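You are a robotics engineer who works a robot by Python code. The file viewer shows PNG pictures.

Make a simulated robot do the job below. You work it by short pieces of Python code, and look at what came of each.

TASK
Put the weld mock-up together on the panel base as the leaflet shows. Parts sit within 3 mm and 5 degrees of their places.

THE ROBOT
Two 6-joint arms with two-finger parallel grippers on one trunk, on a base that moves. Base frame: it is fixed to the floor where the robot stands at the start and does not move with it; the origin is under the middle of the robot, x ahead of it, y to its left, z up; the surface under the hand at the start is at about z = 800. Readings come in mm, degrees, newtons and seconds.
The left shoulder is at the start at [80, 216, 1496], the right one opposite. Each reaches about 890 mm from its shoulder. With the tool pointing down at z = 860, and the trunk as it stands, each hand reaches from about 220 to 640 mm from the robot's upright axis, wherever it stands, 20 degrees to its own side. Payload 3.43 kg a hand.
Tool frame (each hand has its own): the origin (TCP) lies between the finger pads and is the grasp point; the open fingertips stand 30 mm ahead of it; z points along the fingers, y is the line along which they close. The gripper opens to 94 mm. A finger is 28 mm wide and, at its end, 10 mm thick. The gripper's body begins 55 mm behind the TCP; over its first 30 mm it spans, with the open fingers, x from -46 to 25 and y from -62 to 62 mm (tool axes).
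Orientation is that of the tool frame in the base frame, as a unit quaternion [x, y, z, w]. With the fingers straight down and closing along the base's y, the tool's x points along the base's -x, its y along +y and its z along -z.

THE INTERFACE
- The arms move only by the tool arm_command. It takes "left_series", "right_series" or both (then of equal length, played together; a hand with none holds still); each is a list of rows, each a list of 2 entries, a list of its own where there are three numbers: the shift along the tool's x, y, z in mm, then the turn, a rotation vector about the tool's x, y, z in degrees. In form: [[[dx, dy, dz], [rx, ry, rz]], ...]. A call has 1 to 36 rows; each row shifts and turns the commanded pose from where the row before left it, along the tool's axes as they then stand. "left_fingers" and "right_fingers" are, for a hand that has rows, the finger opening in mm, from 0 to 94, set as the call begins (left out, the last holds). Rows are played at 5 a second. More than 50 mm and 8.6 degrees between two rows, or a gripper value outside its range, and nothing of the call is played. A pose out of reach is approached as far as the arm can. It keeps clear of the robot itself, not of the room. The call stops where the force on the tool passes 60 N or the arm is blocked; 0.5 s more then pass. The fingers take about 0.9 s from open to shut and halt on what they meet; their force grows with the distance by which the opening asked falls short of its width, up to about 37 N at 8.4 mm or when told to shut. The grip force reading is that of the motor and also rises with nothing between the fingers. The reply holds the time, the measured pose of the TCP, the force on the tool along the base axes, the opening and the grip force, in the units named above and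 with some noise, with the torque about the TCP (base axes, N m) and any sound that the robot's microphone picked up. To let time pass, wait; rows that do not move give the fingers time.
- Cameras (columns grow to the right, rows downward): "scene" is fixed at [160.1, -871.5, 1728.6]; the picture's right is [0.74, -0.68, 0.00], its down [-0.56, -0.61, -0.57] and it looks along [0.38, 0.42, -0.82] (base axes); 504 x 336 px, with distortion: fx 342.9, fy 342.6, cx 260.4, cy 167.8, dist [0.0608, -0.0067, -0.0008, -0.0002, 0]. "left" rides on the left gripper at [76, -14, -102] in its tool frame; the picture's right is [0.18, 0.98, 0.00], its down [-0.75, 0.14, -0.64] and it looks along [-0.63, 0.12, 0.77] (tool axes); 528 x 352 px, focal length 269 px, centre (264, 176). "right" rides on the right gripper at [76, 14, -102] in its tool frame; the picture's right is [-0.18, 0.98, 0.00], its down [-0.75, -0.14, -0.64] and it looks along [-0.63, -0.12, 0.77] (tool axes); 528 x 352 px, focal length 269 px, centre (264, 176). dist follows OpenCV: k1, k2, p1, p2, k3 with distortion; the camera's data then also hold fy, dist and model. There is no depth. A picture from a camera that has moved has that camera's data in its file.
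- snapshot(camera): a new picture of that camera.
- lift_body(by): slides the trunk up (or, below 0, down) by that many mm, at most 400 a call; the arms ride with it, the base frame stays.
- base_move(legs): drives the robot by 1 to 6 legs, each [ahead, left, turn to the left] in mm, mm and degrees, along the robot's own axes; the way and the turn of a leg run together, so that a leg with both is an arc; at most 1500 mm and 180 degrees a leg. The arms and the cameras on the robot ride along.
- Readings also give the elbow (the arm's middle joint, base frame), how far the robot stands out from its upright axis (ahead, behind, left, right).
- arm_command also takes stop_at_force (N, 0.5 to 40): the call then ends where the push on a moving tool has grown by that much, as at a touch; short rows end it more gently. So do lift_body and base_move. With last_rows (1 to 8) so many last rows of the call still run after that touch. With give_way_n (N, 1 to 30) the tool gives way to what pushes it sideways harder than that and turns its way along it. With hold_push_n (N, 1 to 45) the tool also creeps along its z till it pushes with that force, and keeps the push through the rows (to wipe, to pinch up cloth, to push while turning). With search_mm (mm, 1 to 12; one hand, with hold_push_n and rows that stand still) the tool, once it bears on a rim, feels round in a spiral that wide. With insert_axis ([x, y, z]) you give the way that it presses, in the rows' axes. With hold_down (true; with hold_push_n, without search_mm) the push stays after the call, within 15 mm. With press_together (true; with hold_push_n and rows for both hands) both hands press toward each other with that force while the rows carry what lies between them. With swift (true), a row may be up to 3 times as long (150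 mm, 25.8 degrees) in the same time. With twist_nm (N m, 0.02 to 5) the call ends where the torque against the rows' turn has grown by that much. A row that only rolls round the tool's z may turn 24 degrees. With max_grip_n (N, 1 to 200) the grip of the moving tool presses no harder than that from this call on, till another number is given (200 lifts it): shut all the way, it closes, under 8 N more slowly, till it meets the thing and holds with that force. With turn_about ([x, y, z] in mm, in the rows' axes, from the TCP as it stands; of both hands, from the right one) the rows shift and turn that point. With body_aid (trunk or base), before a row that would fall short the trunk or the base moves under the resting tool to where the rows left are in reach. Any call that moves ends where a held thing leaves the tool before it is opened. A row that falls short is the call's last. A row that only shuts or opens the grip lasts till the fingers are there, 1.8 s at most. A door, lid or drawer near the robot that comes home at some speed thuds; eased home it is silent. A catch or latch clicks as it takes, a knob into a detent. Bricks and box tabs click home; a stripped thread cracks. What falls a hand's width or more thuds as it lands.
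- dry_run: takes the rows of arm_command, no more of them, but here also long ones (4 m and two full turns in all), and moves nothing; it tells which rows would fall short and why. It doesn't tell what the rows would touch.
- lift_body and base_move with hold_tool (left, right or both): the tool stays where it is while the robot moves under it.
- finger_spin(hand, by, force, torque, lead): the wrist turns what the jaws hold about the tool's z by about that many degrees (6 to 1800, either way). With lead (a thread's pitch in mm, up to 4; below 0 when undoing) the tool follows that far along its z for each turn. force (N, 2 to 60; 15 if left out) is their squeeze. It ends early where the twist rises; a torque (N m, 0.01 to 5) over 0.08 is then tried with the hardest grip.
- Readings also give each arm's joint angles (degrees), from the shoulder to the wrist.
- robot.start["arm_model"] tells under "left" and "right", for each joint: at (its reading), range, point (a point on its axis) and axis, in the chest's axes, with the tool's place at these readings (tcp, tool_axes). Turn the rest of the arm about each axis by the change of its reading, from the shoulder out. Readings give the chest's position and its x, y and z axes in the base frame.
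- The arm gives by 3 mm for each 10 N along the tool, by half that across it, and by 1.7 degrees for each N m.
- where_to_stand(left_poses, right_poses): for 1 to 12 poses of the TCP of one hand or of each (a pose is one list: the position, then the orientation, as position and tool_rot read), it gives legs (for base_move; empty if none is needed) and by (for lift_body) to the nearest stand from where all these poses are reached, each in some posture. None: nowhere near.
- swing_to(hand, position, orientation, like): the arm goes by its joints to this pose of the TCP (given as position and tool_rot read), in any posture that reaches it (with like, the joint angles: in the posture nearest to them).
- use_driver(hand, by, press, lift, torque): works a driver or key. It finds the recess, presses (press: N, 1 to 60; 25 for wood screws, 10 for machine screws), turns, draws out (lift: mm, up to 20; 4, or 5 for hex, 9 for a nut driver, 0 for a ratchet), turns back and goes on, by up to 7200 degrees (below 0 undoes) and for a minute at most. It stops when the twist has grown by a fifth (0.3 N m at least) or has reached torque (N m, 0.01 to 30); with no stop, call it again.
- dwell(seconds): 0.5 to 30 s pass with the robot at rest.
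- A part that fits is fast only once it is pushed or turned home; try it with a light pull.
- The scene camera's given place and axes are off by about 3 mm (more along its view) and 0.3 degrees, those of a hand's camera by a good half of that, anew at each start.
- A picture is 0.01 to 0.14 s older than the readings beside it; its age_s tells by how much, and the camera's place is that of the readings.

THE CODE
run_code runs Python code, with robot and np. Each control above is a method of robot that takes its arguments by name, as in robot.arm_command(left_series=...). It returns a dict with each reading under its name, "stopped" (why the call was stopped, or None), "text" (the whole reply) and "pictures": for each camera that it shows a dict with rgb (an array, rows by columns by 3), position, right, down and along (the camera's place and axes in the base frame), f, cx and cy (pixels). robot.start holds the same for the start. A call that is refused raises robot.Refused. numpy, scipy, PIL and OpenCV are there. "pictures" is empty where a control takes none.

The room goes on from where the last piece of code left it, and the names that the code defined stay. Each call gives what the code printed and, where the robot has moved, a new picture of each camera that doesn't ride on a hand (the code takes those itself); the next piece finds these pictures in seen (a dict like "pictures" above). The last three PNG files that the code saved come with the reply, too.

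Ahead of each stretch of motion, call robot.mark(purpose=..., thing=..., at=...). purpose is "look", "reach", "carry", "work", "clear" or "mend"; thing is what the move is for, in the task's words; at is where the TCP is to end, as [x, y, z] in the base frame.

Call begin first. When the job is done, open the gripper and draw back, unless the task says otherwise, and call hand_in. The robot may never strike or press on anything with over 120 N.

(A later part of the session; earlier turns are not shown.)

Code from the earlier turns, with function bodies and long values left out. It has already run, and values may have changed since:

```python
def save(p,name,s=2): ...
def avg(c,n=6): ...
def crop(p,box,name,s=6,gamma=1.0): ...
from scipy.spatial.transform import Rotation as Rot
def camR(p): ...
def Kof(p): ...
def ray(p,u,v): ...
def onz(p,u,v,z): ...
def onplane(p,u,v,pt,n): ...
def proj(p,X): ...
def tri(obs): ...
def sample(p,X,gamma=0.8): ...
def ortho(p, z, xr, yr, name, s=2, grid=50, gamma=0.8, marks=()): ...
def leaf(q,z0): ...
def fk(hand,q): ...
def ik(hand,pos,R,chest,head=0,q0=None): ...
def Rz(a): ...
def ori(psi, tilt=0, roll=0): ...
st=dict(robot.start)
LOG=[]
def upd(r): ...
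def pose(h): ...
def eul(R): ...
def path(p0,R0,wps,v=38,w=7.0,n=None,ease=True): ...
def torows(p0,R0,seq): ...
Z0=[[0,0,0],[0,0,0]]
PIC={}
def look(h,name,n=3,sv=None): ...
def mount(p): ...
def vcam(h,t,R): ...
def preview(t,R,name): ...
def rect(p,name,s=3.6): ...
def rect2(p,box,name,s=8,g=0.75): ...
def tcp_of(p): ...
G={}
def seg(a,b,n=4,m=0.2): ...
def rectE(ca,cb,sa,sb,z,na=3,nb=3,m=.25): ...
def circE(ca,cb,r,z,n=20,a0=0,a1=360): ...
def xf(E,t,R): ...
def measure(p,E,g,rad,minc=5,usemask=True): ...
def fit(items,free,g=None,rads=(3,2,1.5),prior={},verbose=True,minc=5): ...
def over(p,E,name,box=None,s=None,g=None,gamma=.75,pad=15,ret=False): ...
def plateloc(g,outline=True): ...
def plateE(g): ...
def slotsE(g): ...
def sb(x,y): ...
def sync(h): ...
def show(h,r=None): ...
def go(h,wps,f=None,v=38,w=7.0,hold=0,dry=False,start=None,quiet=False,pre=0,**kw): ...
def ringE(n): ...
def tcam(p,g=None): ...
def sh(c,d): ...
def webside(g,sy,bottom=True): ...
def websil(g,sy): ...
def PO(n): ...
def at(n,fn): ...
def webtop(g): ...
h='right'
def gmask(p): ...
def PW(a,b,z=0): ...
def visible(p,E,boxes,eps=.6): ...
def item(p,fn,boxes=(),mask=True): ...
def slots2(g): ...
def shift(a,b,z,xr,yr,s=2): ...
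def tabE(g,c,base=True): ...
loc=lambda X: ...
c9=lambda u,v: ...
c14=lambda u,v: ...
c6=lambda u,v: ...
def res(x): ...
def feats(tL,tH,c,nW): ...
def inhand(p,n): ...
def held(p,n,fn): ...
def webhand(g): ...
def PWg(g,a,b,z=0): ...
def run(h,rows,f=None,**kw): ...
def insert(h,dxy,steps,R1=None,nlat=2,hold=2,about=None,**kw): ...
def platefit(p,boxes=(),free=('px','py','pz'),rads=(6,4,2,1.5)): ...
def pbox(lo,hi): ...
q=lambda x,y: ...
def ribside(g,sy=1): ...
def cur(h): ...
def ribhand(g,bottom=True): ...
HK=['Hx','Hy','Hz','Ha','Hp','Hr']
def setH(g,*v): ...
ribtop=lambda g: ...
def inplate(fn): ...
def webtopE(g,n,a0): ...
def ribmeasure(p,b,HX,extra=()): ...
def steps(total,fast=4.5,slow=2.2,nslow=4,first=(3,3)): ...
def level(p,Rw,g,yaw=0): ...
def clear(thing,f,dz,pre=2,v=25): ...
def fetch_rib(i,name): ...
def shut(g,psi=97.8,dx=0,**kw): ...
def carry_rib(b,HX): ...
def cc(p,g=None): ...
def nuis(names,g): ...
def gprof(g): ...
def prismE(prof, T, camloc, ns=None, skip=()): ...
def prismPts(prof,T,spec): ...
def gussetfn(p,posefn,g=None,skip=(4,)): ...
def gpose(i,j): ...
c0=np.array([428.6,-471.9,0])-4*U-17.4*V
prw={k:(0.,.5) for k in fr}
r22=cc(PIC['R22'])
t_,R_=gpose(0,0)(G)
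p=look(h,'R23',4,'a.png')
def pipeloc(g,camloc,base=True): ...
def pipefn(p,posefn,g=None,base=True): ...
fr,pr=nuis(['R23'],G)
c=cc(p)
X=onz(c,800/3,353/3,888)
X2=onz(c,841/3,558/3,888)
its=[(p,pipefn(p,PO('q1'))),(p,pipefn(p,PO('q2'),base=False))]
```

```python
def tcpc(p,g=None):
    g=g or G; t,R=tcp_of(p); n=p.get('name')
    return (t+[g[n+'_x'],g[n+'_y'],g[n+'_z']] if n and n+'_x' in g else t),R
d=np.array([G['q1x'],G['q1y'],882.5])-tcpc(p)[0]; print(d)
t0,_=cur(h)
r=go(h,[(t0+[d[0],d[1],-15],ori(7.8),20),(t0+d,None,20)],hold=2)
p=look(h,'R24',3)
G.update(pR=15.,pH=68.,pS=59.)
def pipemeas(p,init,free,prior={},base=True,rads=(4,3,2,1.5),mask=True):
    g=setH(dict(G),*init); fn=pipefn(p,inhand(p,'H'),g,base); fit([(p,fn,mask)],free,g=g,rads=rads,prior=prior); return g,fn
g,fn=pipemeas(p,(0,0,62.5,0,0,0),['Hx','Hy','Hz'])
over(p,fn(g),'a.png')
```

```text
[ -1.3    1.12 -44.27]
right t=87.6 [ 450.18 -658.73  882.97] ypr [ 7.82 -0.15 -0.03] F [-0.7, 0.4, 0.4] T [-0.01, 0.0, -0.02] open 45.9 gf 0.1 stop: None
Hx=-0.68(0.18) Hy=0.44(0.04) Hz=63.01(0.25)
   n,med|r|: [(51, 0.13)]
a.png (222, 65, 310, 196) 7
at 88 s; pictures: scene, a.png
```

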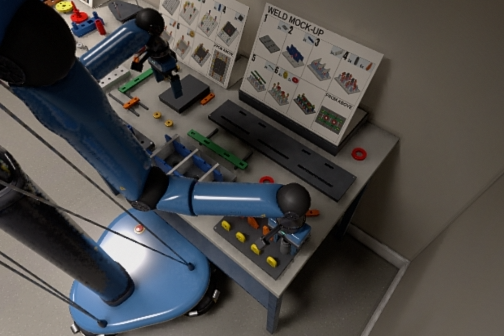

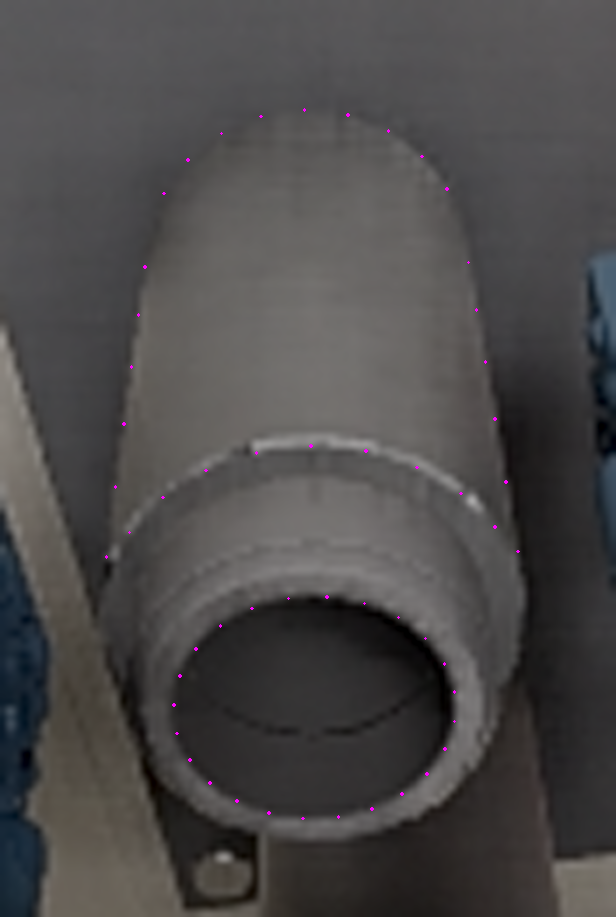

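```python
G['pS']=58.
shut(g,7.8,dx=-0.3); gp=dict(g)
print(st['right_opening']); assert 26<st['right_opening']<32
def carry_pipe(b,dry=False):
    t0,_=cur(h); tgt=PW(0,b); tgt[2]=903
    robot.mark(purpose='carry',thing='pipe',at=[float(tgt[0]),float(tgt[1]),881])
    a=t0.copy(); a[2]=950; b1=t0*.88+tgt*.12; b1[2]=964; b2=t0*.05+tgt*.95; b2[2]=962; c=tgt.copy(); c[2]=945
    return go(h,[(t0+[0,0,18],None,12),(a,None,30),(b1,ori(7.8)),(b2,None),(c,None,25),(tgt,None,20)],hold=2,dry=dry)
carry_pipe(45,True)
```

```text
right t=88.7 [ 452.98 -658.    883.77] ypr [ 7.48  0.35 -0.22] F [-0.5, 0.3, 0.8] T [0.03, -0.01, 0.01] open 28.8 gf 37.3 stop: None
28.8
22 every row is in reach
at 89 s; pictures: scene
```

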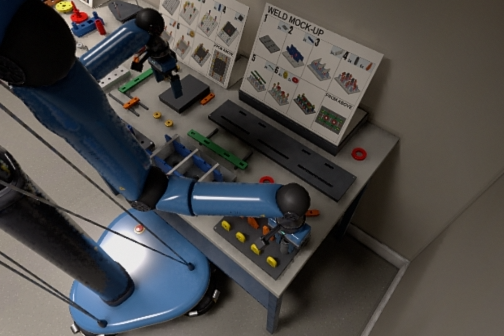

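```python
r=carry_pipe(45)
p=look(h,'R25',4)
G.update(WNa=.2,WFa=.35,WNb=0.,WFb=0.,wH=49.7)
def ribtopE(g,b):
    H,T=g['wH'],4; E=[]; b=b+g.get('rb%d'%b,0)
    for a0,a1 in((-63,-47),(-33,33),(47,63)):
        for y in(T,-T): E.append(seg((a0,b+y,H),(a1,b+y,H),max(3,int((a1-a0)/6)),.05))
    for s in(1,-1): E.append(seg((s*65,b-T,H),(s*65,b+T,H),3,.3))
    return np.vstack(E)
def frameE(g): return np.vstack([webtopE(g,'WN',-40),webtopE(g,'WF',40)]+[ribtopE(g,b) for b in(90,0,-90)])
def BOXES():
    return [pbox((36,-125,0),(44,125,49.5)),pbox((-44,-125,0),(-36,125,49.5))]+[pbox((-65,b-4,0),(65,b+4,49.5)) for b in(90,0,-90)]+[pbox((a-4,b-11,0),(a+4,b+11,58)) for a in(40,-40) for b in(45,-45)]+[pbox(*e) for e in EXTRA]
EXTRA=[]
def locate(p,hb=(),free=('px','py','pz'),rads=(5,3,2,1.5),frame=True):
    bx=BOXES()+list(hb); g=dict(G)
    its=[item(p,slotsE,bx)]+([item(p,inplate(frameE),bx)] if frame else [])
    fit(its,list(free),g=g,rads=rads); return g,its
t,R=tcp_of(p)
g,its=locate(p,[(t,R,(-16,-16,-7),(16,16,76))])
gq,fn=pipemeas(p,(gp['Hx'],0,63.3,0,0,0),['Hx','Hy','Hz','Hp','Hr'],{'Hp':(0,.7),'Hr':(0,.5),'Hz':(63.3,.7)})
w,Rw=inhand(p,'H')(gq); ref=w+Rw@[0,0,-8]; d=PWg(g,0,45,-8)-ref; print('delta',d,Rot.from_matrix(Rw).as_euler('ZYX',degrees=True))
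over(p,np.vstack([i[1](g) for i in its]+[fn(gq)]),'a.png',box=(0,0,528,240),s=3)
```

```text
right t=93.2 [ 394.75 -209.29  903.26] ypr [ 7.99 -0.01  0.3 ] F [-0.6, 0.2, -0.2] T [-0.01, -0.03, 0.01] open 28.8 gf 37.4 stop: None
px=403.20(0.04) py=-252.88(0.05) pz=817.61(0.09)
   n,med|r|: [(62, 0.22), (136, 0.26)]
Hx=0.86(0.21) Hy=0.02(0.13) Hz=63.55(0.29) Hp=0.19(0.17) Hr=0.26(0.13)
   n,med|r|: [(39, 0.15)]
delta [  3.3    0.7  -22.11] [7.99 0.2  0.55]
a.png (0, 0, 528, 240) 3
at 93 s; pictures: scene, a.png
```

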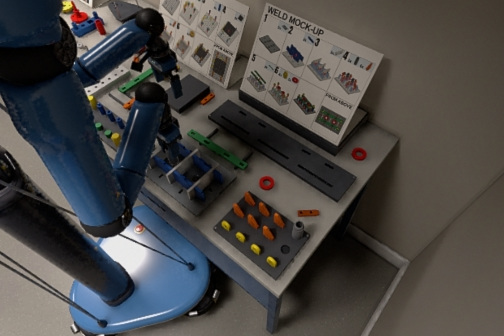

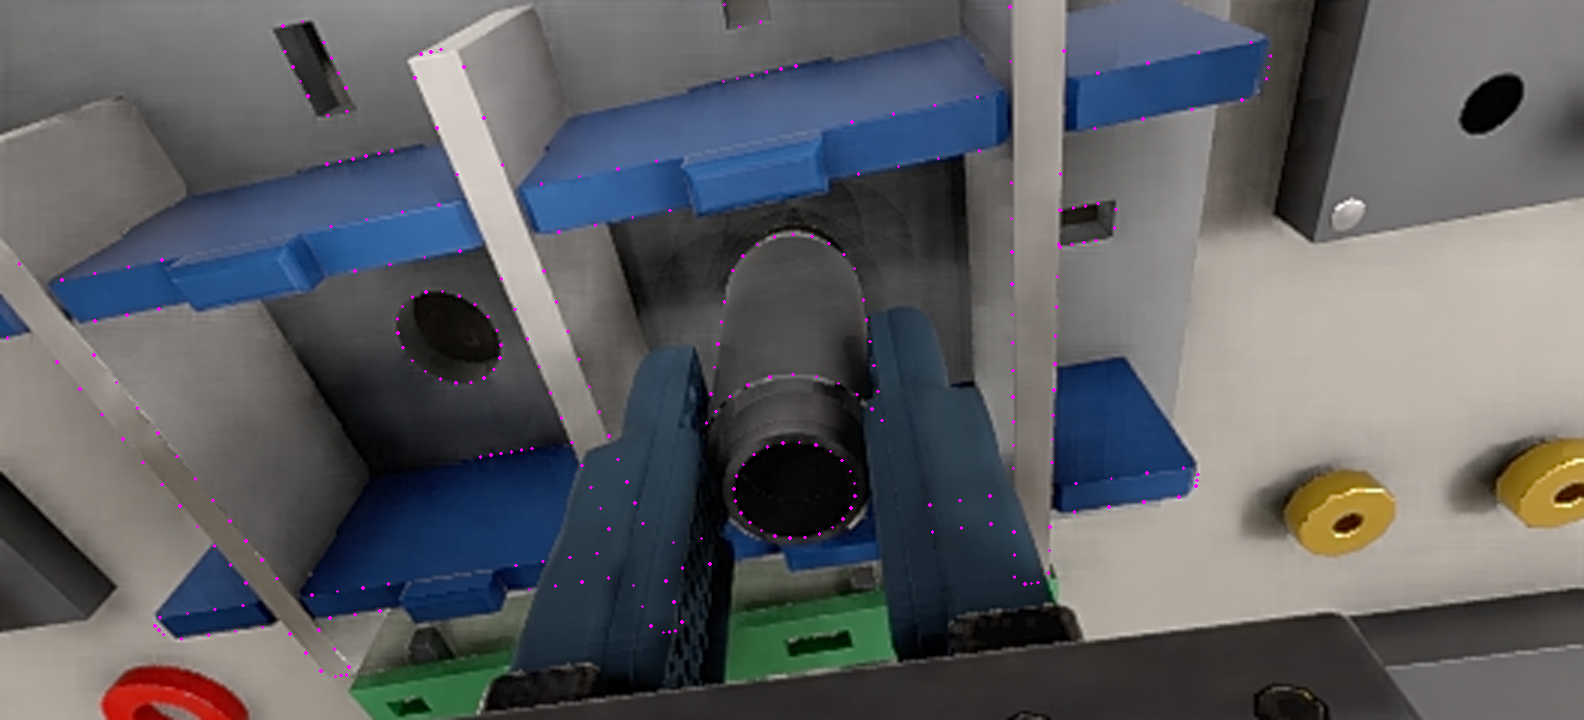

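```python
G.update(rH=49.,wL=249.,rb90=0.,rb0=0.,bL=130.); G['rb-90']=0.
def webtopE(g,n,a0):
    H,T=g['wH'],g['wT']/2; a=a0+g.get(n+'a',0); db=g.get(n+'b',0); E=[]; L=g['wL']/2
    for s in(1,-1):
        for x0,x1 in((8,30),(60,82),(98,122)):
            for y in(T,-T): E.append(seg((a+y,db+s*x0,H),(a+y,db+s*x1,H),4,.05))
        E.append(seg((a-T,db+s*L,H),(a+T,db+s*L,H),3,.3))
    return np.vstack(E)
def ribtopE(g,b):
    H,T=g['rH'],3.9; E=[]; b=b+g.get('rb%d'%b,0); L=g['bL']/2
    for a0,a1 in((-63,-47),(-33,33),(47,63)):
        for y in(T,-T): E.append(seg((a0,b+y,H),(a1,b+y,H),max(3,int((a1-a0)/6)),.05))
    for s in(1,-1): E.append(seg((s*L,b-T,H),(s*L,b+T,H),3,.3))
    return np.vstack(E)
def BOXES():
    return [pbox((36,-124,0),(44,124,48.5)),pbox((-44,-124,0),(-36,124,48.5))]+[pbox((-64.5,b-3.7,0),(64.5,b+3.7,47.5)) for b in(90,0,-90)]+[pbox((a-4,b-11,0),(a+4,b+11,58)) for a in(40,-40) for b in(45,-45)]+[pbox(*e) for e in EXTRA]+[pbox((a-5,-124,0),(a+5,124,2)) for a in(40,-40)]
g,its=locate(p,[(t,R,(-16,-16,-7),(16,16,76))])
fk_=['wH','rH','wL','bL','rb90','rb0','rb-90','WNa','WFa','WNb','WFb']
fit(its,['px','py','pz','pyaw']+fk_,g=g,rads=(2,1.5),prior={k:(0,.4) for k in fk_[4:]})
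for k in fk_: G[k]=g[k]
d=PWg(g,0,45,-8)-ref; print(d)
over(p,np.vstack([i[1](g) for i in its]+[fn(gq)]),'a.png',box=(0,0,528,240),s=3)
```

```text
px=403.16(0.04) py=-253.01(0.05) pz=817.88(0.07)
   n,med|r|: [(43, 0.2), (136, 0.21)]
px=403.35(0.08) py=-253.10(0.10) pz=817.44(0.20) pyaw=7.81(0.02) wH=47.84(0.64) rH=49.30(0.27) wL=251.13(1.13) bL=131.06(0.25) rb90=0.66(0.15) rb0=-0.12(0.13) rb-90=-0.02(0.26) WNa=0.66(0.19) WFa=1.99(0.55) WNb=-0.05(0.26) WFb=0.11(0.26)
   n,med|r|: [(44, 0.11), (145, 0.13)]
[  3.44   0.47 -22.28]
a.png (0, 0, 528, 240) 3
at 93 s; pictures: a.png
```

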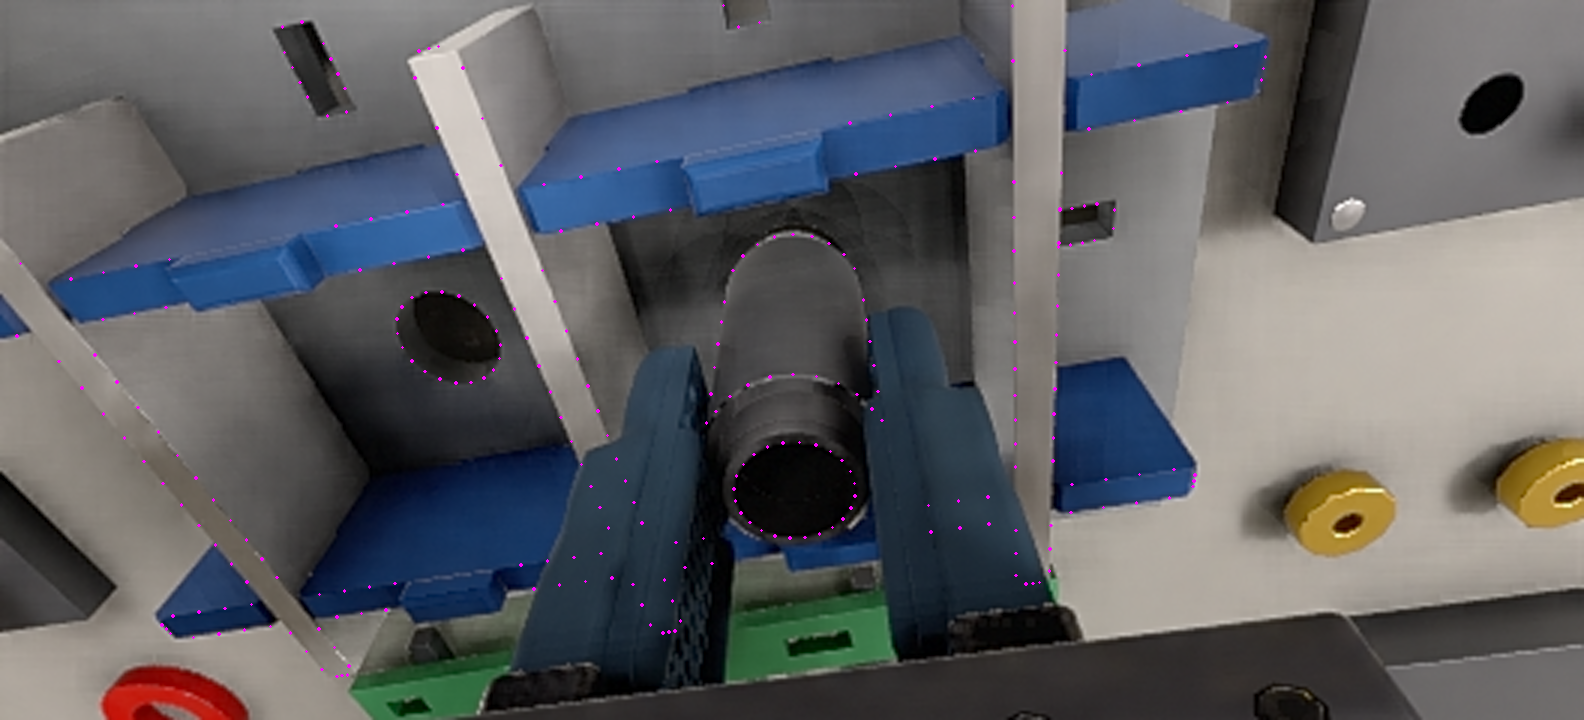

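```python
G.update(wH=49.6,rH=49.3,wL=248.2,bL=130.4,WNa=.2,WFa=.4,WNb=0.,WFb=0.)
r=insert(h,(3.35,0.55),steps(22.2+1.3,fast=2.6,first=(2,2.5)),level(p,Rw,g),about=ref,stop_at_force=8)
p=look(h,'R26',3); crop(p,(0,0,528,240),'a.png',3,.7)
def check_pipe(p,b,gq):
    t,R=tcp_of(p); g,its=locate(p,[(t,R,(-16,-16,-7),(16,16,76))])
    g2,fn=pipemeas(p,[gq[k] for k in HK],['Hx','Hy','Hz','Hp','Hr'],{'Hp':(0,.7),'Hr':(0,.5),'Hz':(63.3,.7)})
    w,Rw=inhand(p,'H')(g2); print('in plate',Rz(-g['pyaw'])@(w-PWg(g,0,b,0)))
check_pipe(p,45,gq)
```

```text
right t=96.0 [ 398.35 -207.52  883.51] ypr [ 7.96 -0.1  -0.36] F [-1.0, 0.4, 3.5] T [-0.04, 0.02, 0.0] open 28.8 gf 36.8 stop: None
    read [398.1, -206.6, 882.4] meanF [-1.03, -0.77, 4.12] 
px=403.76(0.03) py=-253.15(0.03) pz=818.64(0.05)
   n,med|r|: [(42, 0.2), (136, 0.21)]
Hx=0.59(0.13) Hy=-0.25(0.10) Hz=63.70(0.31) Hp=0.05(0.13) Hr=0.04(0.11)
   n,med|r|: [(42, 0.11)]
in plate [0.13 0.29 1.18]
at 96 s; pictures: scene, a.png
```

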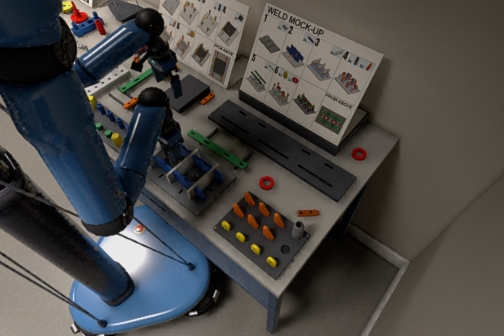

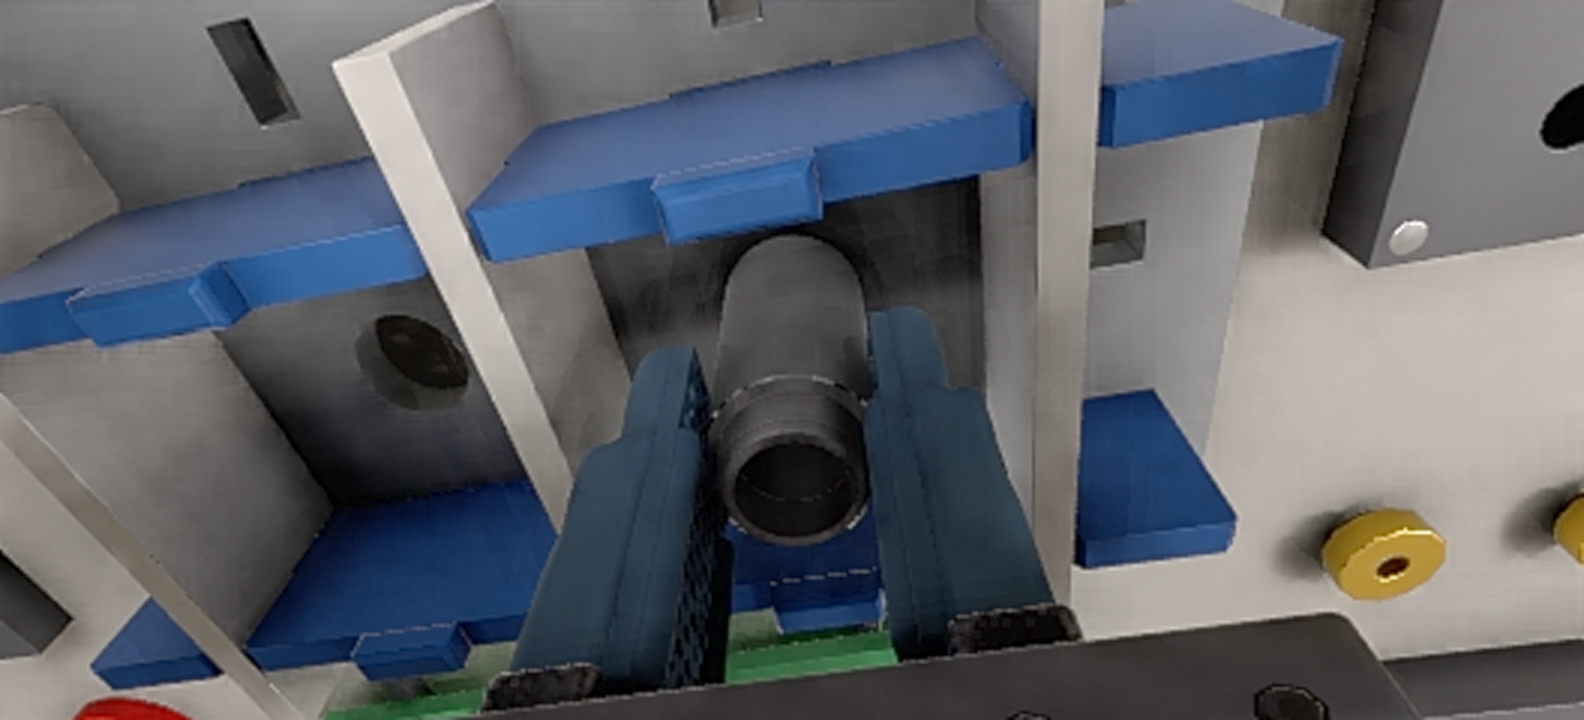

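```python
clear('first pipe',44,45)
g0=np.array([G['q2x'],G['q2y'],882.5]); t0,_=cur(h)
robot.mark(purpose='reach',thing='second pipe',at=[float(x) for x in g0])
r=go(h,[((t0[0]+10,t0[1]-40,938),ori(7.8)),(g0+[-5,22,55],None),(g0+[0,0,40],None,22),(g0,None,20)],hold=2)
p=look(h,'R27',3)
g,fn=pipemeas(p,(0,0,62.5,0,0,0),['Hx','Hy','Hz'],rads=(7,5,3,2,1.5))
over(p,fn(g),'a.png')
```

```text
right t=98.0 [ 399.43 -207.85  925.65] ypr [ 8.02 -0.01 -0.43] F [0.5, -0.4, -0.6] T [0.0, 0.02, 0.01] open 43.7 gf 0.1 stop: None
right t=101.9 [ 500.71 -649.68  882.57] ypr [ 7.49 -0.03  0.17] F [-0.2, 0.1, 0.1] T [0.03, -0.03, 0.0] open 43.7 gf 0.1 stop: None
Hx=-4.85(0.16) Hy=-1.14(0.05) Hz=63.04(0.21)
   n,med|r|: [(53, 0.19)]
a.png (221, 72, 308, 203) 7
at 102 s; pictures: scene, a.png
```

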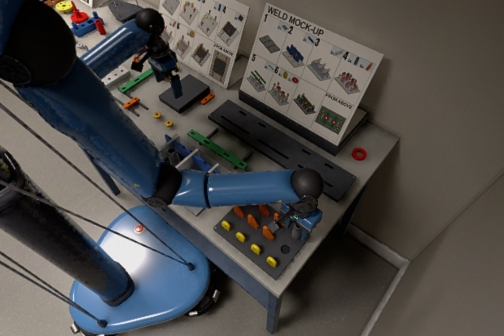

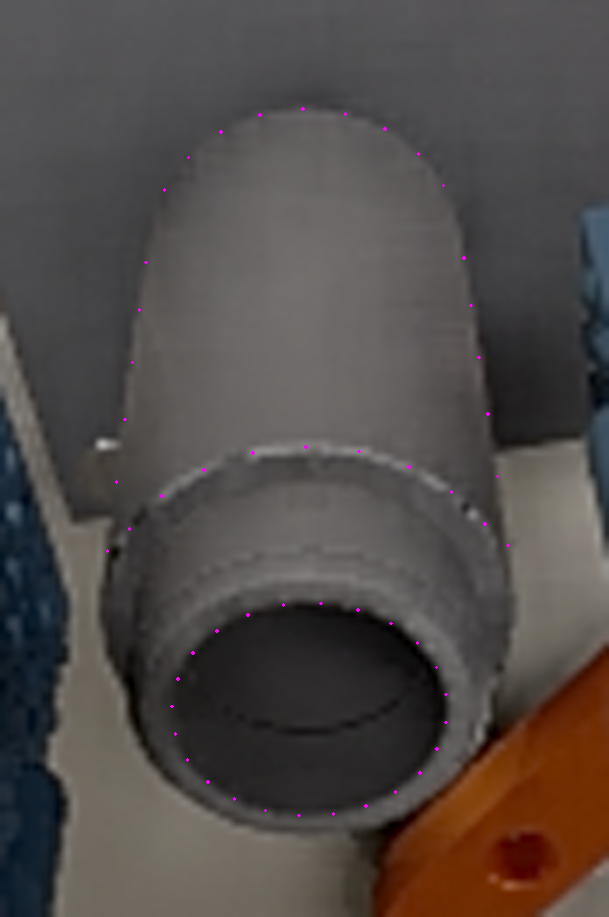

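```python
CMD={'right':(cur(h)[0],ori(7.25,0,0.05))}
def integ(h,rows):
    if h not in CMD: return
    t,R=CMD[h]
    for d_,w_ in rows: t=t+R@np.array(d_,float); R=R@Rot.from_rotvec(np.radians(w_)).as_matrix()
    CMD[h]=(t,R)
def blend(h,al=.25,ar=.15):
    if h not in CMD: return
    t,R=CMD[h]; tm,Rm=cur(h); F=np.array(st[h+'_wrist_force']); tm=tm-(F*[.15,.15,.3] if np.abs(F).max()>2 else 0)
    if st['stopped']: al=1;ar=.3
    e=Rot.from_matrix(Rm@R.T).as_rotvec(); print('    meas-cmd',tm-t,np.degrees(e))
    CMD[h]=(t+al*(tm-t),Rot.from_rotvec(ar*e).as_matrix()@R)
def run(h,rows,f=None,**kw):
    a={h+'_series':rows}
    if f is not None: a[h+'_fingers']=f
    r=upd(robot.arm_command(**a,**kw)); LOG.append((h,rows,r['text'])); sync(h); show(h)
    ex=[l for l in r['text'].split('\n') if not any(l.startswith(k) for k in('time','left_','right_','trunk tr','robot x','stands','chest','left joints','right joints'))]
    if ex or kw: print('    read',st[h+'_position'],'meanF',r.get(h+'_mean force'),ex or '')
    integ(h,rows); blend(h)
    return r
def go(h,wps,f=None,v=38,w=7.0,hold=0,dry=False,start=None,pre=0,**kw):
    p0,R0=start or CMD[h]
    rows=[Z0]*pre+(torows(p0,R0,path(p0,R0,wps,v,w)) if wps else [])+[Z0]*hold
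    if dry:
        print(len(rows),robot.dry_run(**{h+'_series':rows[:36]})['text']); return
    return run(h,rows,f,**kw)
def shut(g,psi=97.8,dx=0,dz=0,f=0,**kw):
    t0,R0_=cur(h); d=R0_@[dx,(g['Hy']+.2)*.85,dz]
    return go(h,[(CMD[h][0]+d,ori(psi))],f=f,hold=4,**kw)
def clear(thing,f,dz,pre=2,v=25):
    t0,_=CMD[h]; robot.mark(purpose='clear',thing=thing,at=[float(t0[0]),float(t0[1]),float(t0[2]+dz)])
    return go(h,[(t0+[0,0,dz],None,v)],f=f,pre=pre)
def carry_pipe(b,dry=False):
    t0,_=CMD[h]; tgt=PW(0,b); tgt[2]=903
    robot.mark(purpose='carry',thing='pipe',at=[float(tgt[0]),float(tgt[1]),881])
    a=t0.copy(); a[2]=950; b1=t0*.88+tgt*.12; b1[2]=964; b2=t0*.05+tgt*.95; b2[2]=962; c=tgt.copy(); c[2]=945
    return go(h,[(t0+[0,0,18],None,12),(a,None,30),(b1,ori(7.8)),(b2,None),(c,None,25),(tgt,None,20)],hold=2,dry=dry)
G.update(px=403.5,py=-253.0,pz=817.7)
shut(g,7.8,dx=g['Hx']*.9)
assert 26<st['right_opening']<32
r=carry_pipe(-45)
p=look(h,'R28',4); t,R=tcp_of(p)
EXTRA+=[((-15,30,0),(15,60,68))]
g,its=locate(p,[(t,R,(-16,-16,-7),(16,16,76))])
gq,fn=pipemeas(p,(0,0,63.3,0,0,0),['Hx','Hy','Hz','Hp','Hr'],{'Hp':(0,.7),'Hr':(0,.5),'Hz':(63.3,.7)})
w,Rw=inhand(p,'H')(gq); ref=w+Rw@[0,0,-8]; d=PWg(g,0,-45,-8)-ref; print('delta',d,Rot.from_matrix(Rw).as_euler('ZYX',degrees=True))
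over(p,np.vstack([i[1](g) for i in its]+[fn(gq)]),'a.png',box=(0,0,528,240),s=3)
```

```text
right t=103.0 [ 506.92 -650.64  882.6 ] ypr [ 8.11 -0.15  0.25] F [-0.9, 1.1, 1.6] T [-0.04, 0.0, 0.01] open 28.7 gf 37.1 stop: None
    meas-cmd [ 1.42 -0.86 -0.78] [0.22 0.18 0.31]
right t=106.9 [ 408.96 -298.16  903.93] ypr [8.2  0.06 0.04] F [0.9, -0.5, 0.4] T [-0.02, -0.03, -0.03] open 28.7 gf 37.3 stop: None
    meas-cmd [-0.18 -0.49  0.71] [ 0.04 -0.06  0.4 ]
px=403.32(0.04) py=-253.10(0.04) pz=818.65(0.06)
   n,med|r|: [(4, 0.46), (118, 0.19)]
Hx=2.20(0.19) Hy=0.36(0.16) Hz=58.41(0.35) Hp=0.01(0.16) Hr=0.05(0.18)
   n,med|r|: [(29, 0.27)]
delta [  2.63   0.37 -26.87] [ 8.2  -0.05  0.09]
a.png (0, 0, 528, 240) 3
at 107 s; pictures: scene, a.png
```

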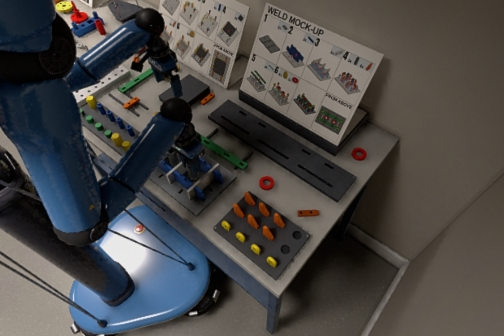

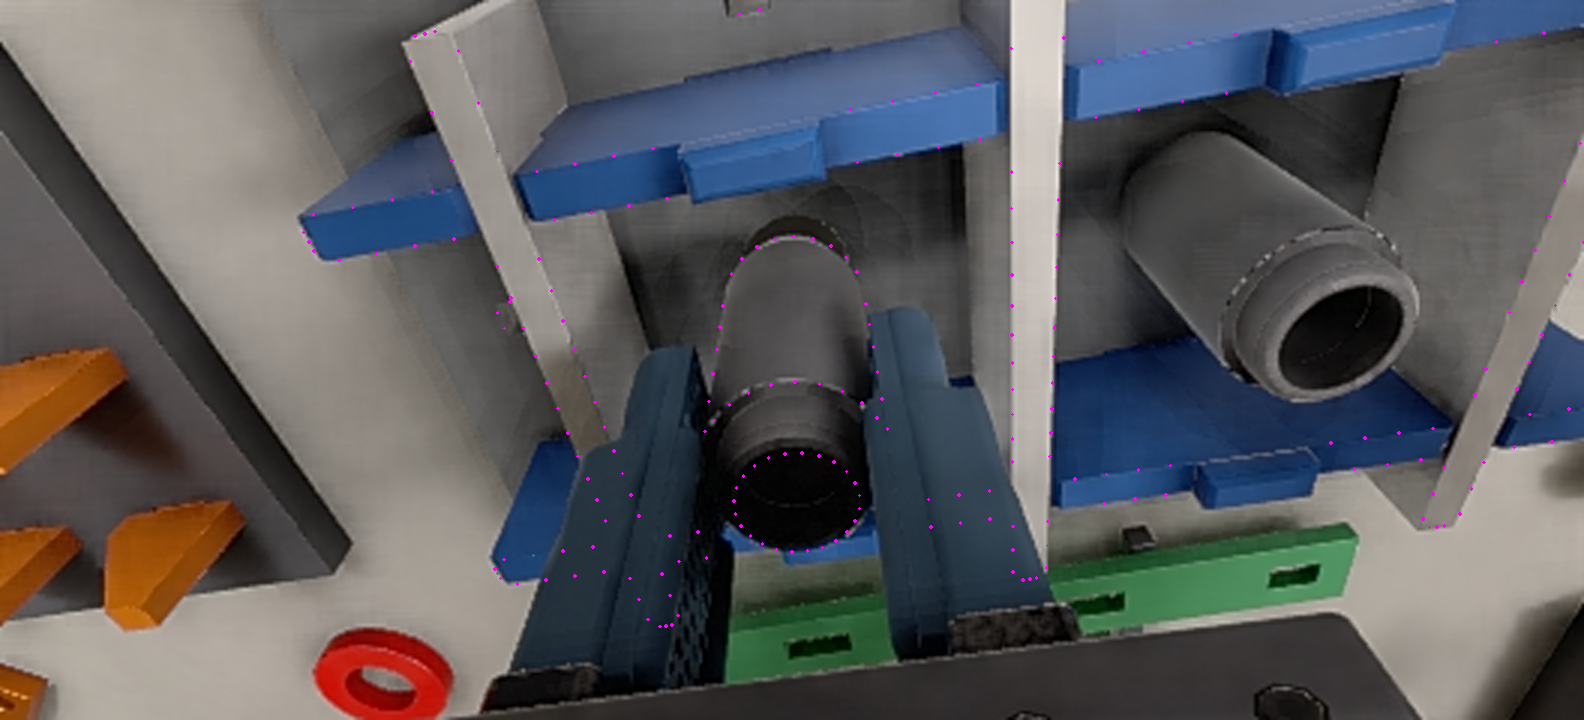

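```python
def brighten(p,gm=.5):
    q={k:v for k,v in p.items() if k!='sm'}; q['rgb']=255*(np.asarray(p['rgb'],float)/255)**gm; return q
pb=brighten(look(h,'R28',8))
gq,fn=pipemeas(pb,(0,0,63.2,0,0,0),['Hx','Hy','Hp','Hr'],{'Hp':(0,.7),'Hr':(0,.5)},rads=(2,1.5))
w,Rw=inhand(p,'H')(gq); ref=w+Rw@[0,0,-8]; d=PWg(g,0,-45,-8)-ref; print('delta',d,Rot.from_matrix(Rw).as_euler('ZYX',degrees=True))
hole=lambda g:xf(circE(0,-45,12.75,0,11,135,225),PWg(g,0,0),Rz(g['pyaw']))
over(pb,np.vstack([hole(g),fn(gq)]),'a.png',gamma=1)
fit([(pb,hole)],['px','py'],g=dict(g),rads=(1.5,))
```

```text
Hx=0.33(0.16) Hy=-0.38(0.15) Hp=0.59(0.17) Hr=-0.04(0.15)
   n,med|r|: [(35, 0.31)]
delta [  0.75   0.86 -22.08] [8.2  0.52 0.  ]
a.png (220, 56, 309, 196) 7
px=403.52(0.10) py=-253.35(0.18)
   n,med|r|: [(11, 0.09)]
at 107 s; pictures: a.png
```

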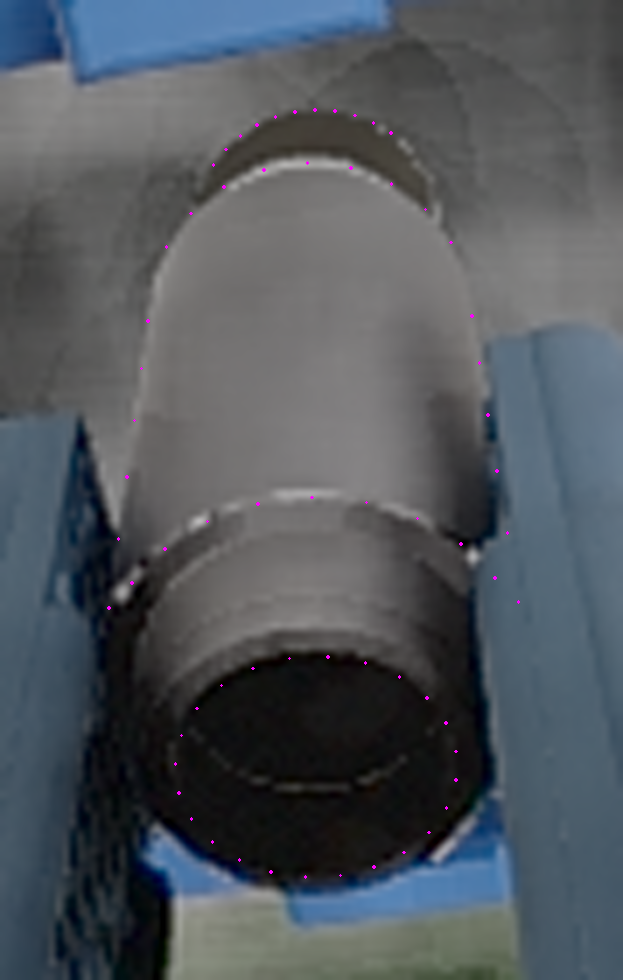

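```python
r=insert(h,(0.8,0.55),steps(22.1+1.8,fast=2.6,first=(2,2.5)),ori(7.8),about=ref,stop_at_force=8)
p=look(h,'R29',3); crop(p,(0,0,528,240),'a.png',3,.7)
t,R=tcp_of(p); g,its=locate(p,[(t,R,(-16,-16,-7),(16,16,76))])
print('TCP above plate',t[2]-g['pz'],Rz(-7.8)@(t-PWg(g,0,-45,0)))
gg=dict(g); gg.update(q1x=PWg(g,0,45)[0],q1y=PWg(g,0,45)[1],q1z=g['pz']); fit([(p,pipefn(p,PO('q1'),gg))],['q1x','q1y','q1z'],g=gg,rads=(2,1.5)); print('pipe1',Rz(-7.8)@(PO('q1')(gg)[0]-PWg(g,0,45,0)))
```

```text
right t=109.7 [ 409.02 -297.89  881.43] ypr [ 7.69 -0.16  0.03] F [0.4, -0.4, 3.7] T [-0.01, 0.09, 0.01] open 28.7 gf 36.7 stop: None
    read [408.5, -297.1, 879.9] meanF [-0.2, 0.12, 3.94] 
    meas-cmd [-1.72 -0.3   0.28] [0.05 0.11 0.23]
px=402.55(0.04) py=-253.06(0.03) pz=818.87(0.06)
   n,med|r|: [(5, 0.19), (109, 0.19)]
TCP above plate 62.56745676960543 [ 0.33 -0.29 62.57]
q1x=396.37(0.14) q1y=-208.90(0.19) q1z=819.62(0.21)
   n,med|r|: [(49, 0.15)]
pipe1 [-0.13 -0.41  0.75]
at 110 s; pictures: scene, a.png
```

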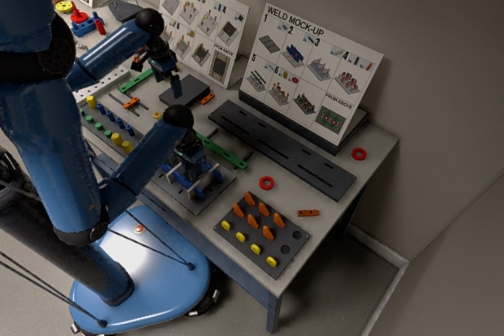

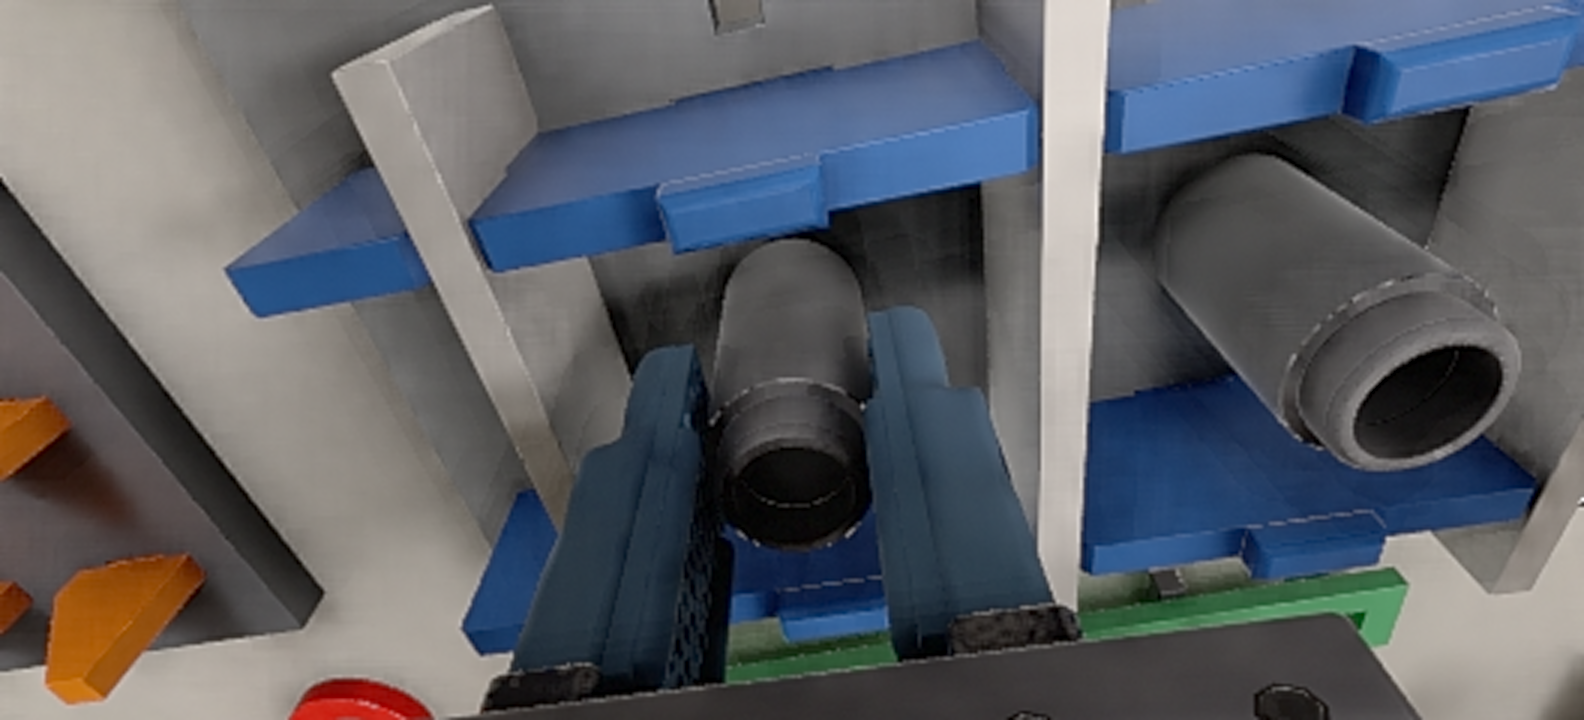

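```python
EXTRA+=[((-15,-60,0),(15,-30,68))]
G.update(gT=7.7,gH=43.4,gt=10.4,gh=9.7)
def fetch_gusset(i,j,psi,name,zc=935):
    t0,R0_=CMD[h]; ps0=eul(R0_)[0]; g0=gpose(i,j)(G)[0].copy(); g0[2]=866.3; g0=g0+ori(psi)@[1.0,0,0]
    robot.mark(purpose='reach',thing='orange gusset',at=[float(x) for x in g0])
    a=t0*.85+g0*.15; a[2]=max(zc,t0[2]); b=t0*.08+g0*.92; b[2]=920
    go(h,[(a,ori(ps0+.15*(psi-ps0))),(b,ori(ps0+.93*(psi-ps0))),(g0+[0,0,32],ori(psi),25),(g0,None,20)],hold=2,w=8,f=26)
    p=look(h,name,4); ha=0 if psi>0 else 180
    g,fn=gusmeas(p,[(hx,hy,46.2,ha,0,0) for hx in(-3.5,-1,1.5) for hy in(-2,0,2)],['Hx','Hy','Hz'],{'Hz':(46.2,1.5)})
    over(p,fn(g),'a.png',pad=30); return g
def score(p,E,g,mask=True):
    ok,pt,nr=measure(p,E,g,1.5,usemask=mask); return int((np.abs(((proj(cc(p,g),E[:,:3])-pt)*nr).sum(1))[ok]<.45).sum())
def gusmeas(p,inits,free,prior={},rads=(4,2.5,1.5),boxes=(),skip=()):
    best=None
    for ini in inits:
        g=setH(dict(G),*ini); f0=gussetfn(p,inhand(p,'H'),g,skip=skip); v=visible(p,f0(g),boxes); fn=(lambda f0,v:(lambda g:f0(g)[v]))(f0,v)
        fit([(p,fn)],free,g=g,rads=rads,prior=prior,verbose=False); sc=score(p,fn(g),g)
        if best is None or sc>best[0]: best=(sc,g,fn)
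    fit([(p,best[2])],free,g=best[1],rads=(1.5,),prior=prior); print('score',best[0])
    return best[1],best[2]
clear('second pipe',44,48)
g=fetch_gusset(0,0,97.8,'R30')
```

```text
right t=112.2 [ 409.81 -297.49  929.  ] ypr [ 7.7  -0.12 -0.04] F [-0.5, 0.4, 0.5] T [-0.03, -0.01, -0.02] open 44.1 gf 0.0 stop: None
    meas-cmd [-0.49  0.61  1.2 ] [-0.02  0.05  0.2 ]
right t=115.8 [ 429.57 -491.17  864.66] ypr [97.95 -0.04  0.12] F [-1.1, -0.6, 0.3] T [-0.02, -0.01, -0.02] open 26.0 gf 0.0 stop: None
    meas-cmd [ 1.65 -1.25 -0.67] [-0.06  0.11  0.15]
Hx=-0.90(0.22) Hy=0.22(0.05) Hz=43.73(0.40)
   n,med|r|: [(55, 0.18)]
score 44
a.png (223, 60, 308, 216) 6
at 116 s; pictures: scene, a.png
```

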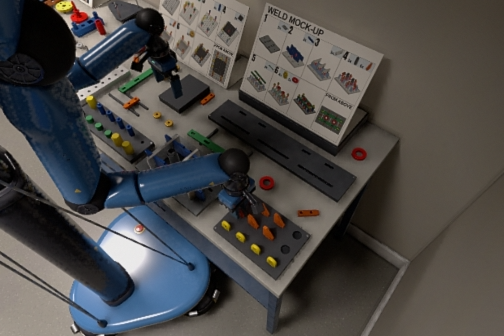

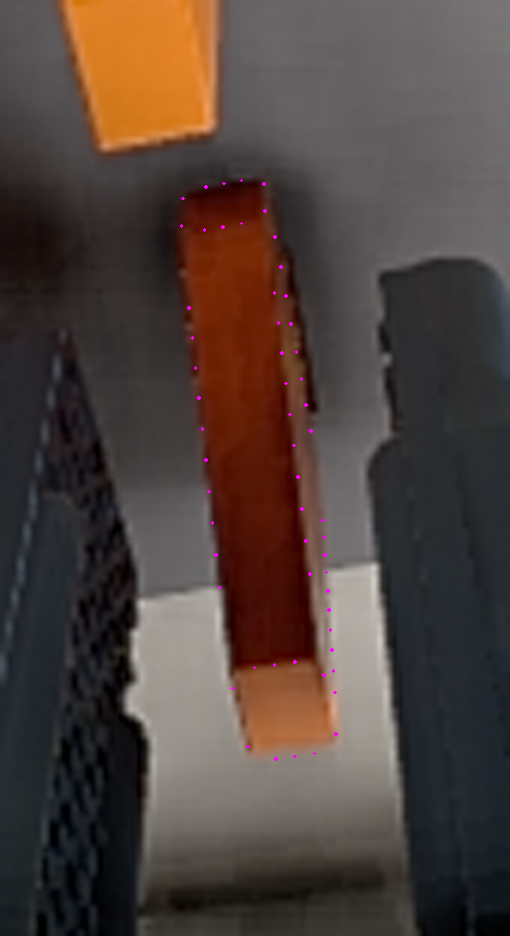

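```python
p=PIC['R30']; gg=dict(g)
def nb(p,dx): 
    f=inhand(p,'H'); return lambda g:(lambda t,R:(t+R@[dx,0,0],R))(*f(g))
f1=gussetfn(p,inhand(p,'H'),gg,skip=()); f2=gussetfn(p,nb(p,-55),gg,skip=())
fit([(p,f1),(p,f2)],['Hx','Hy','Hz','gt','go','gh','gT'],g=gg,rads=(2.5,2,1.5),prior={'Hz':(45.2,2)})
over(p,np.vstack([f1(gg),f2(gg)]),'a.png',box=(210,0,320,200),s=5)
c=tcam(p)
for z in(0,1,2,3): print(z,[onz(c,223+u_/6,60+v_/6,z)[0].round(2) for u_,v_ in((160,141),(292,747),(275,663))])
for z in(44,45,46): print(z,[onz(c,223+u_/6,60+v_/6,z)[0].round(2) for u_,v_ in((224,185),(283,250),(314,412))])
```

```text
Hx=-0.87(0.16) Hy=0.22(0.05) Hz=44.11(0.36) gt=10.15(0.12) go=16.94(0.14) gh=9.85(0.39) gT=7.73(0.06)
   n,med|r|: [(55, 0.2), (38, 0.2)]
a.png (210, 0, 320, 200) 5
0 [np.float64(37.37), np.float64(-16.38), np.float64(-6.96)]
1 [np.float64(37.0), np.float64(-17.27), np.float64(-7.75)]
2 [np.float64(36.63), np.float64(-18.15), np.float64(-8.55)]
3 [np.float64(36.27), np.float64(-19.04), np.float64(-9.35)]
44 [np.float64(15.97), np.float64(8.53), np.float64(-9.68)]
45 [np.float64(15.56), np.float64(8.08), np.float64(-10.26)]
46 [np.float64(15.16), np.float64(7.62), np.float64(-10.83)]
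at 116 s; pictures: a.png
```

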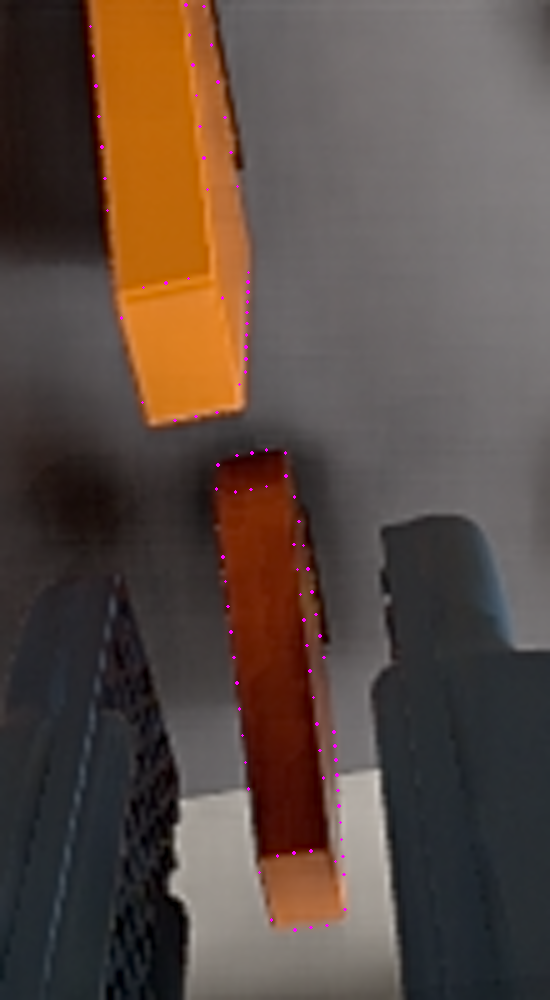

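```python
G.update(gt=9.9,go=16.9,gi=16.9,gH=43.6,gh=9.8,gT=7.75)
def carry_gusset(a,b,psi,hx,out,via=None,dry=False,zc=953):
    t0,R0_=CMD[h]; ps0=eul(R0_)[0]; tgt=PW(a,b)-ori(psi)@[hx,0,0]; fin=tgt.copy(); o=Rz(7.8)@np.array([out[0],out[1],0.]); tgt=tgt+4*o; tgt[2]=885
    if not dry: robot.mark(purpose='carry',thing='orange gusset',at=[float(fin[0]),float(fin[1]),863.5])
    a1=t0.copy(); a1[2]=928; b1=t0*.85+tgt*.15; b1[2]=zc-3; b2=t0*.07+tgt*.93+4*o; b2[2]=zc; c=tgt+2*o; c[2]=930
    wp=[(t0+[0,0,16],None,12),(a1,None,30),(b1,ori(ps0+.15*(psi-ps0)))]+(via or [])+[(b2,ori(ps0+.96*(psi-ps0))),(c,ori(psi),25),(tgt,None,20)]
    return go(h,wp,hold=2,dry=dry,w=8)
def gus_hover(name,a,b,yaw,hx,hz,ha,extra_free=()):
    p=look(h,name,4); t,R=tcp_of(p)
    g,its=locate(p,[(t,R,(hx-18,-5,0),(hx+18,5,hz+1)),(t,R,(hx-9,-5,0),(hx+9,5,hz+12))])
    gq,fn=gusmeas(p,[(hx+dx,-.3,hz,ha,0,0) for dx in(-1,0,1)],['Hx','Hy','Hp','Hr'],{'Hp':(0,.5),'Hr':(0,.4),'Hx':(hx,1.)},rads=(2,1.5))
    w,Rw=inhand(p,'H')(gq); ref=w+Rw@[0,0,-6]; d=PWg(g,a,b,-6)-ref
    print('delta',d,'plate',Rz(-7.8)@d,Rot.from_matrix(Rw).as_euler('ZYX',degrees=True))
    over(p,np.vstack([i[1](g) for i in its]+[fn(gq)]),'a.png',box=(0,0,528,240),s=3)
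    return p,g,gq,d,ref,Rw
g['Hy']=0.0; shut(g,97.8)
assert 5<st['right_opening']<9
r=carry_gusset(-61.65,45,7.8,-1.4,(-1,0))
p,g,gq,d,ref,Rw=gus_hover('R31',-61.65,45,0,-1.4,45.6,0)
over(p,gussetfn(p,inhand(p,'H'),gq,skip=())(gq),'b.png',box=(225,50,300,170),s=8)
```

```text
right t=117.4 [ 429.28 -489.93  867.23] ypr [97.8  -0.06  0.17] F [-0.1, 0.3, -0.6] T [0.01, 0.01, 0.01] open 6.4 gf 37.4 stop: None
    meas-cmd [0.66 0.26 1.03] [-0.09  0.16  0.  ]
right t=121.7 [ 330.58 -217.82  884.23] ypr [ 8.16  0.1  -0.21] F [-0.5, -0.1, -0.4] T [0.0, 0.0, 0.0] open 6.4 gf 36.4 stop: None
    meas-cmd [-0.08 -0.85 -0.74] [-0.19 -0.12  0.36]
px=403.54(0.08) py=-252.70(0.05) pz=817.30(0.08)
   n,med|r|: [(14, 0.11), (85, 0.21)]
Hx=-1.37(0.14) Hy=-0.17(0.12) Hp=0.26(0.65) Hr=-0.08(0.41)
   n,med|r|: [(12, 0.22)]
score 7
delta [  4.31   1.5  -21.33] plate [  4.47   0.9  -21.33] [ 8.16  0.16 -0.28]
a.png (0, 0, 528, 240) 3
b.png (225, 50, 300, 170) 8
at 122 s; pictures: scene, a.png, b.png
```

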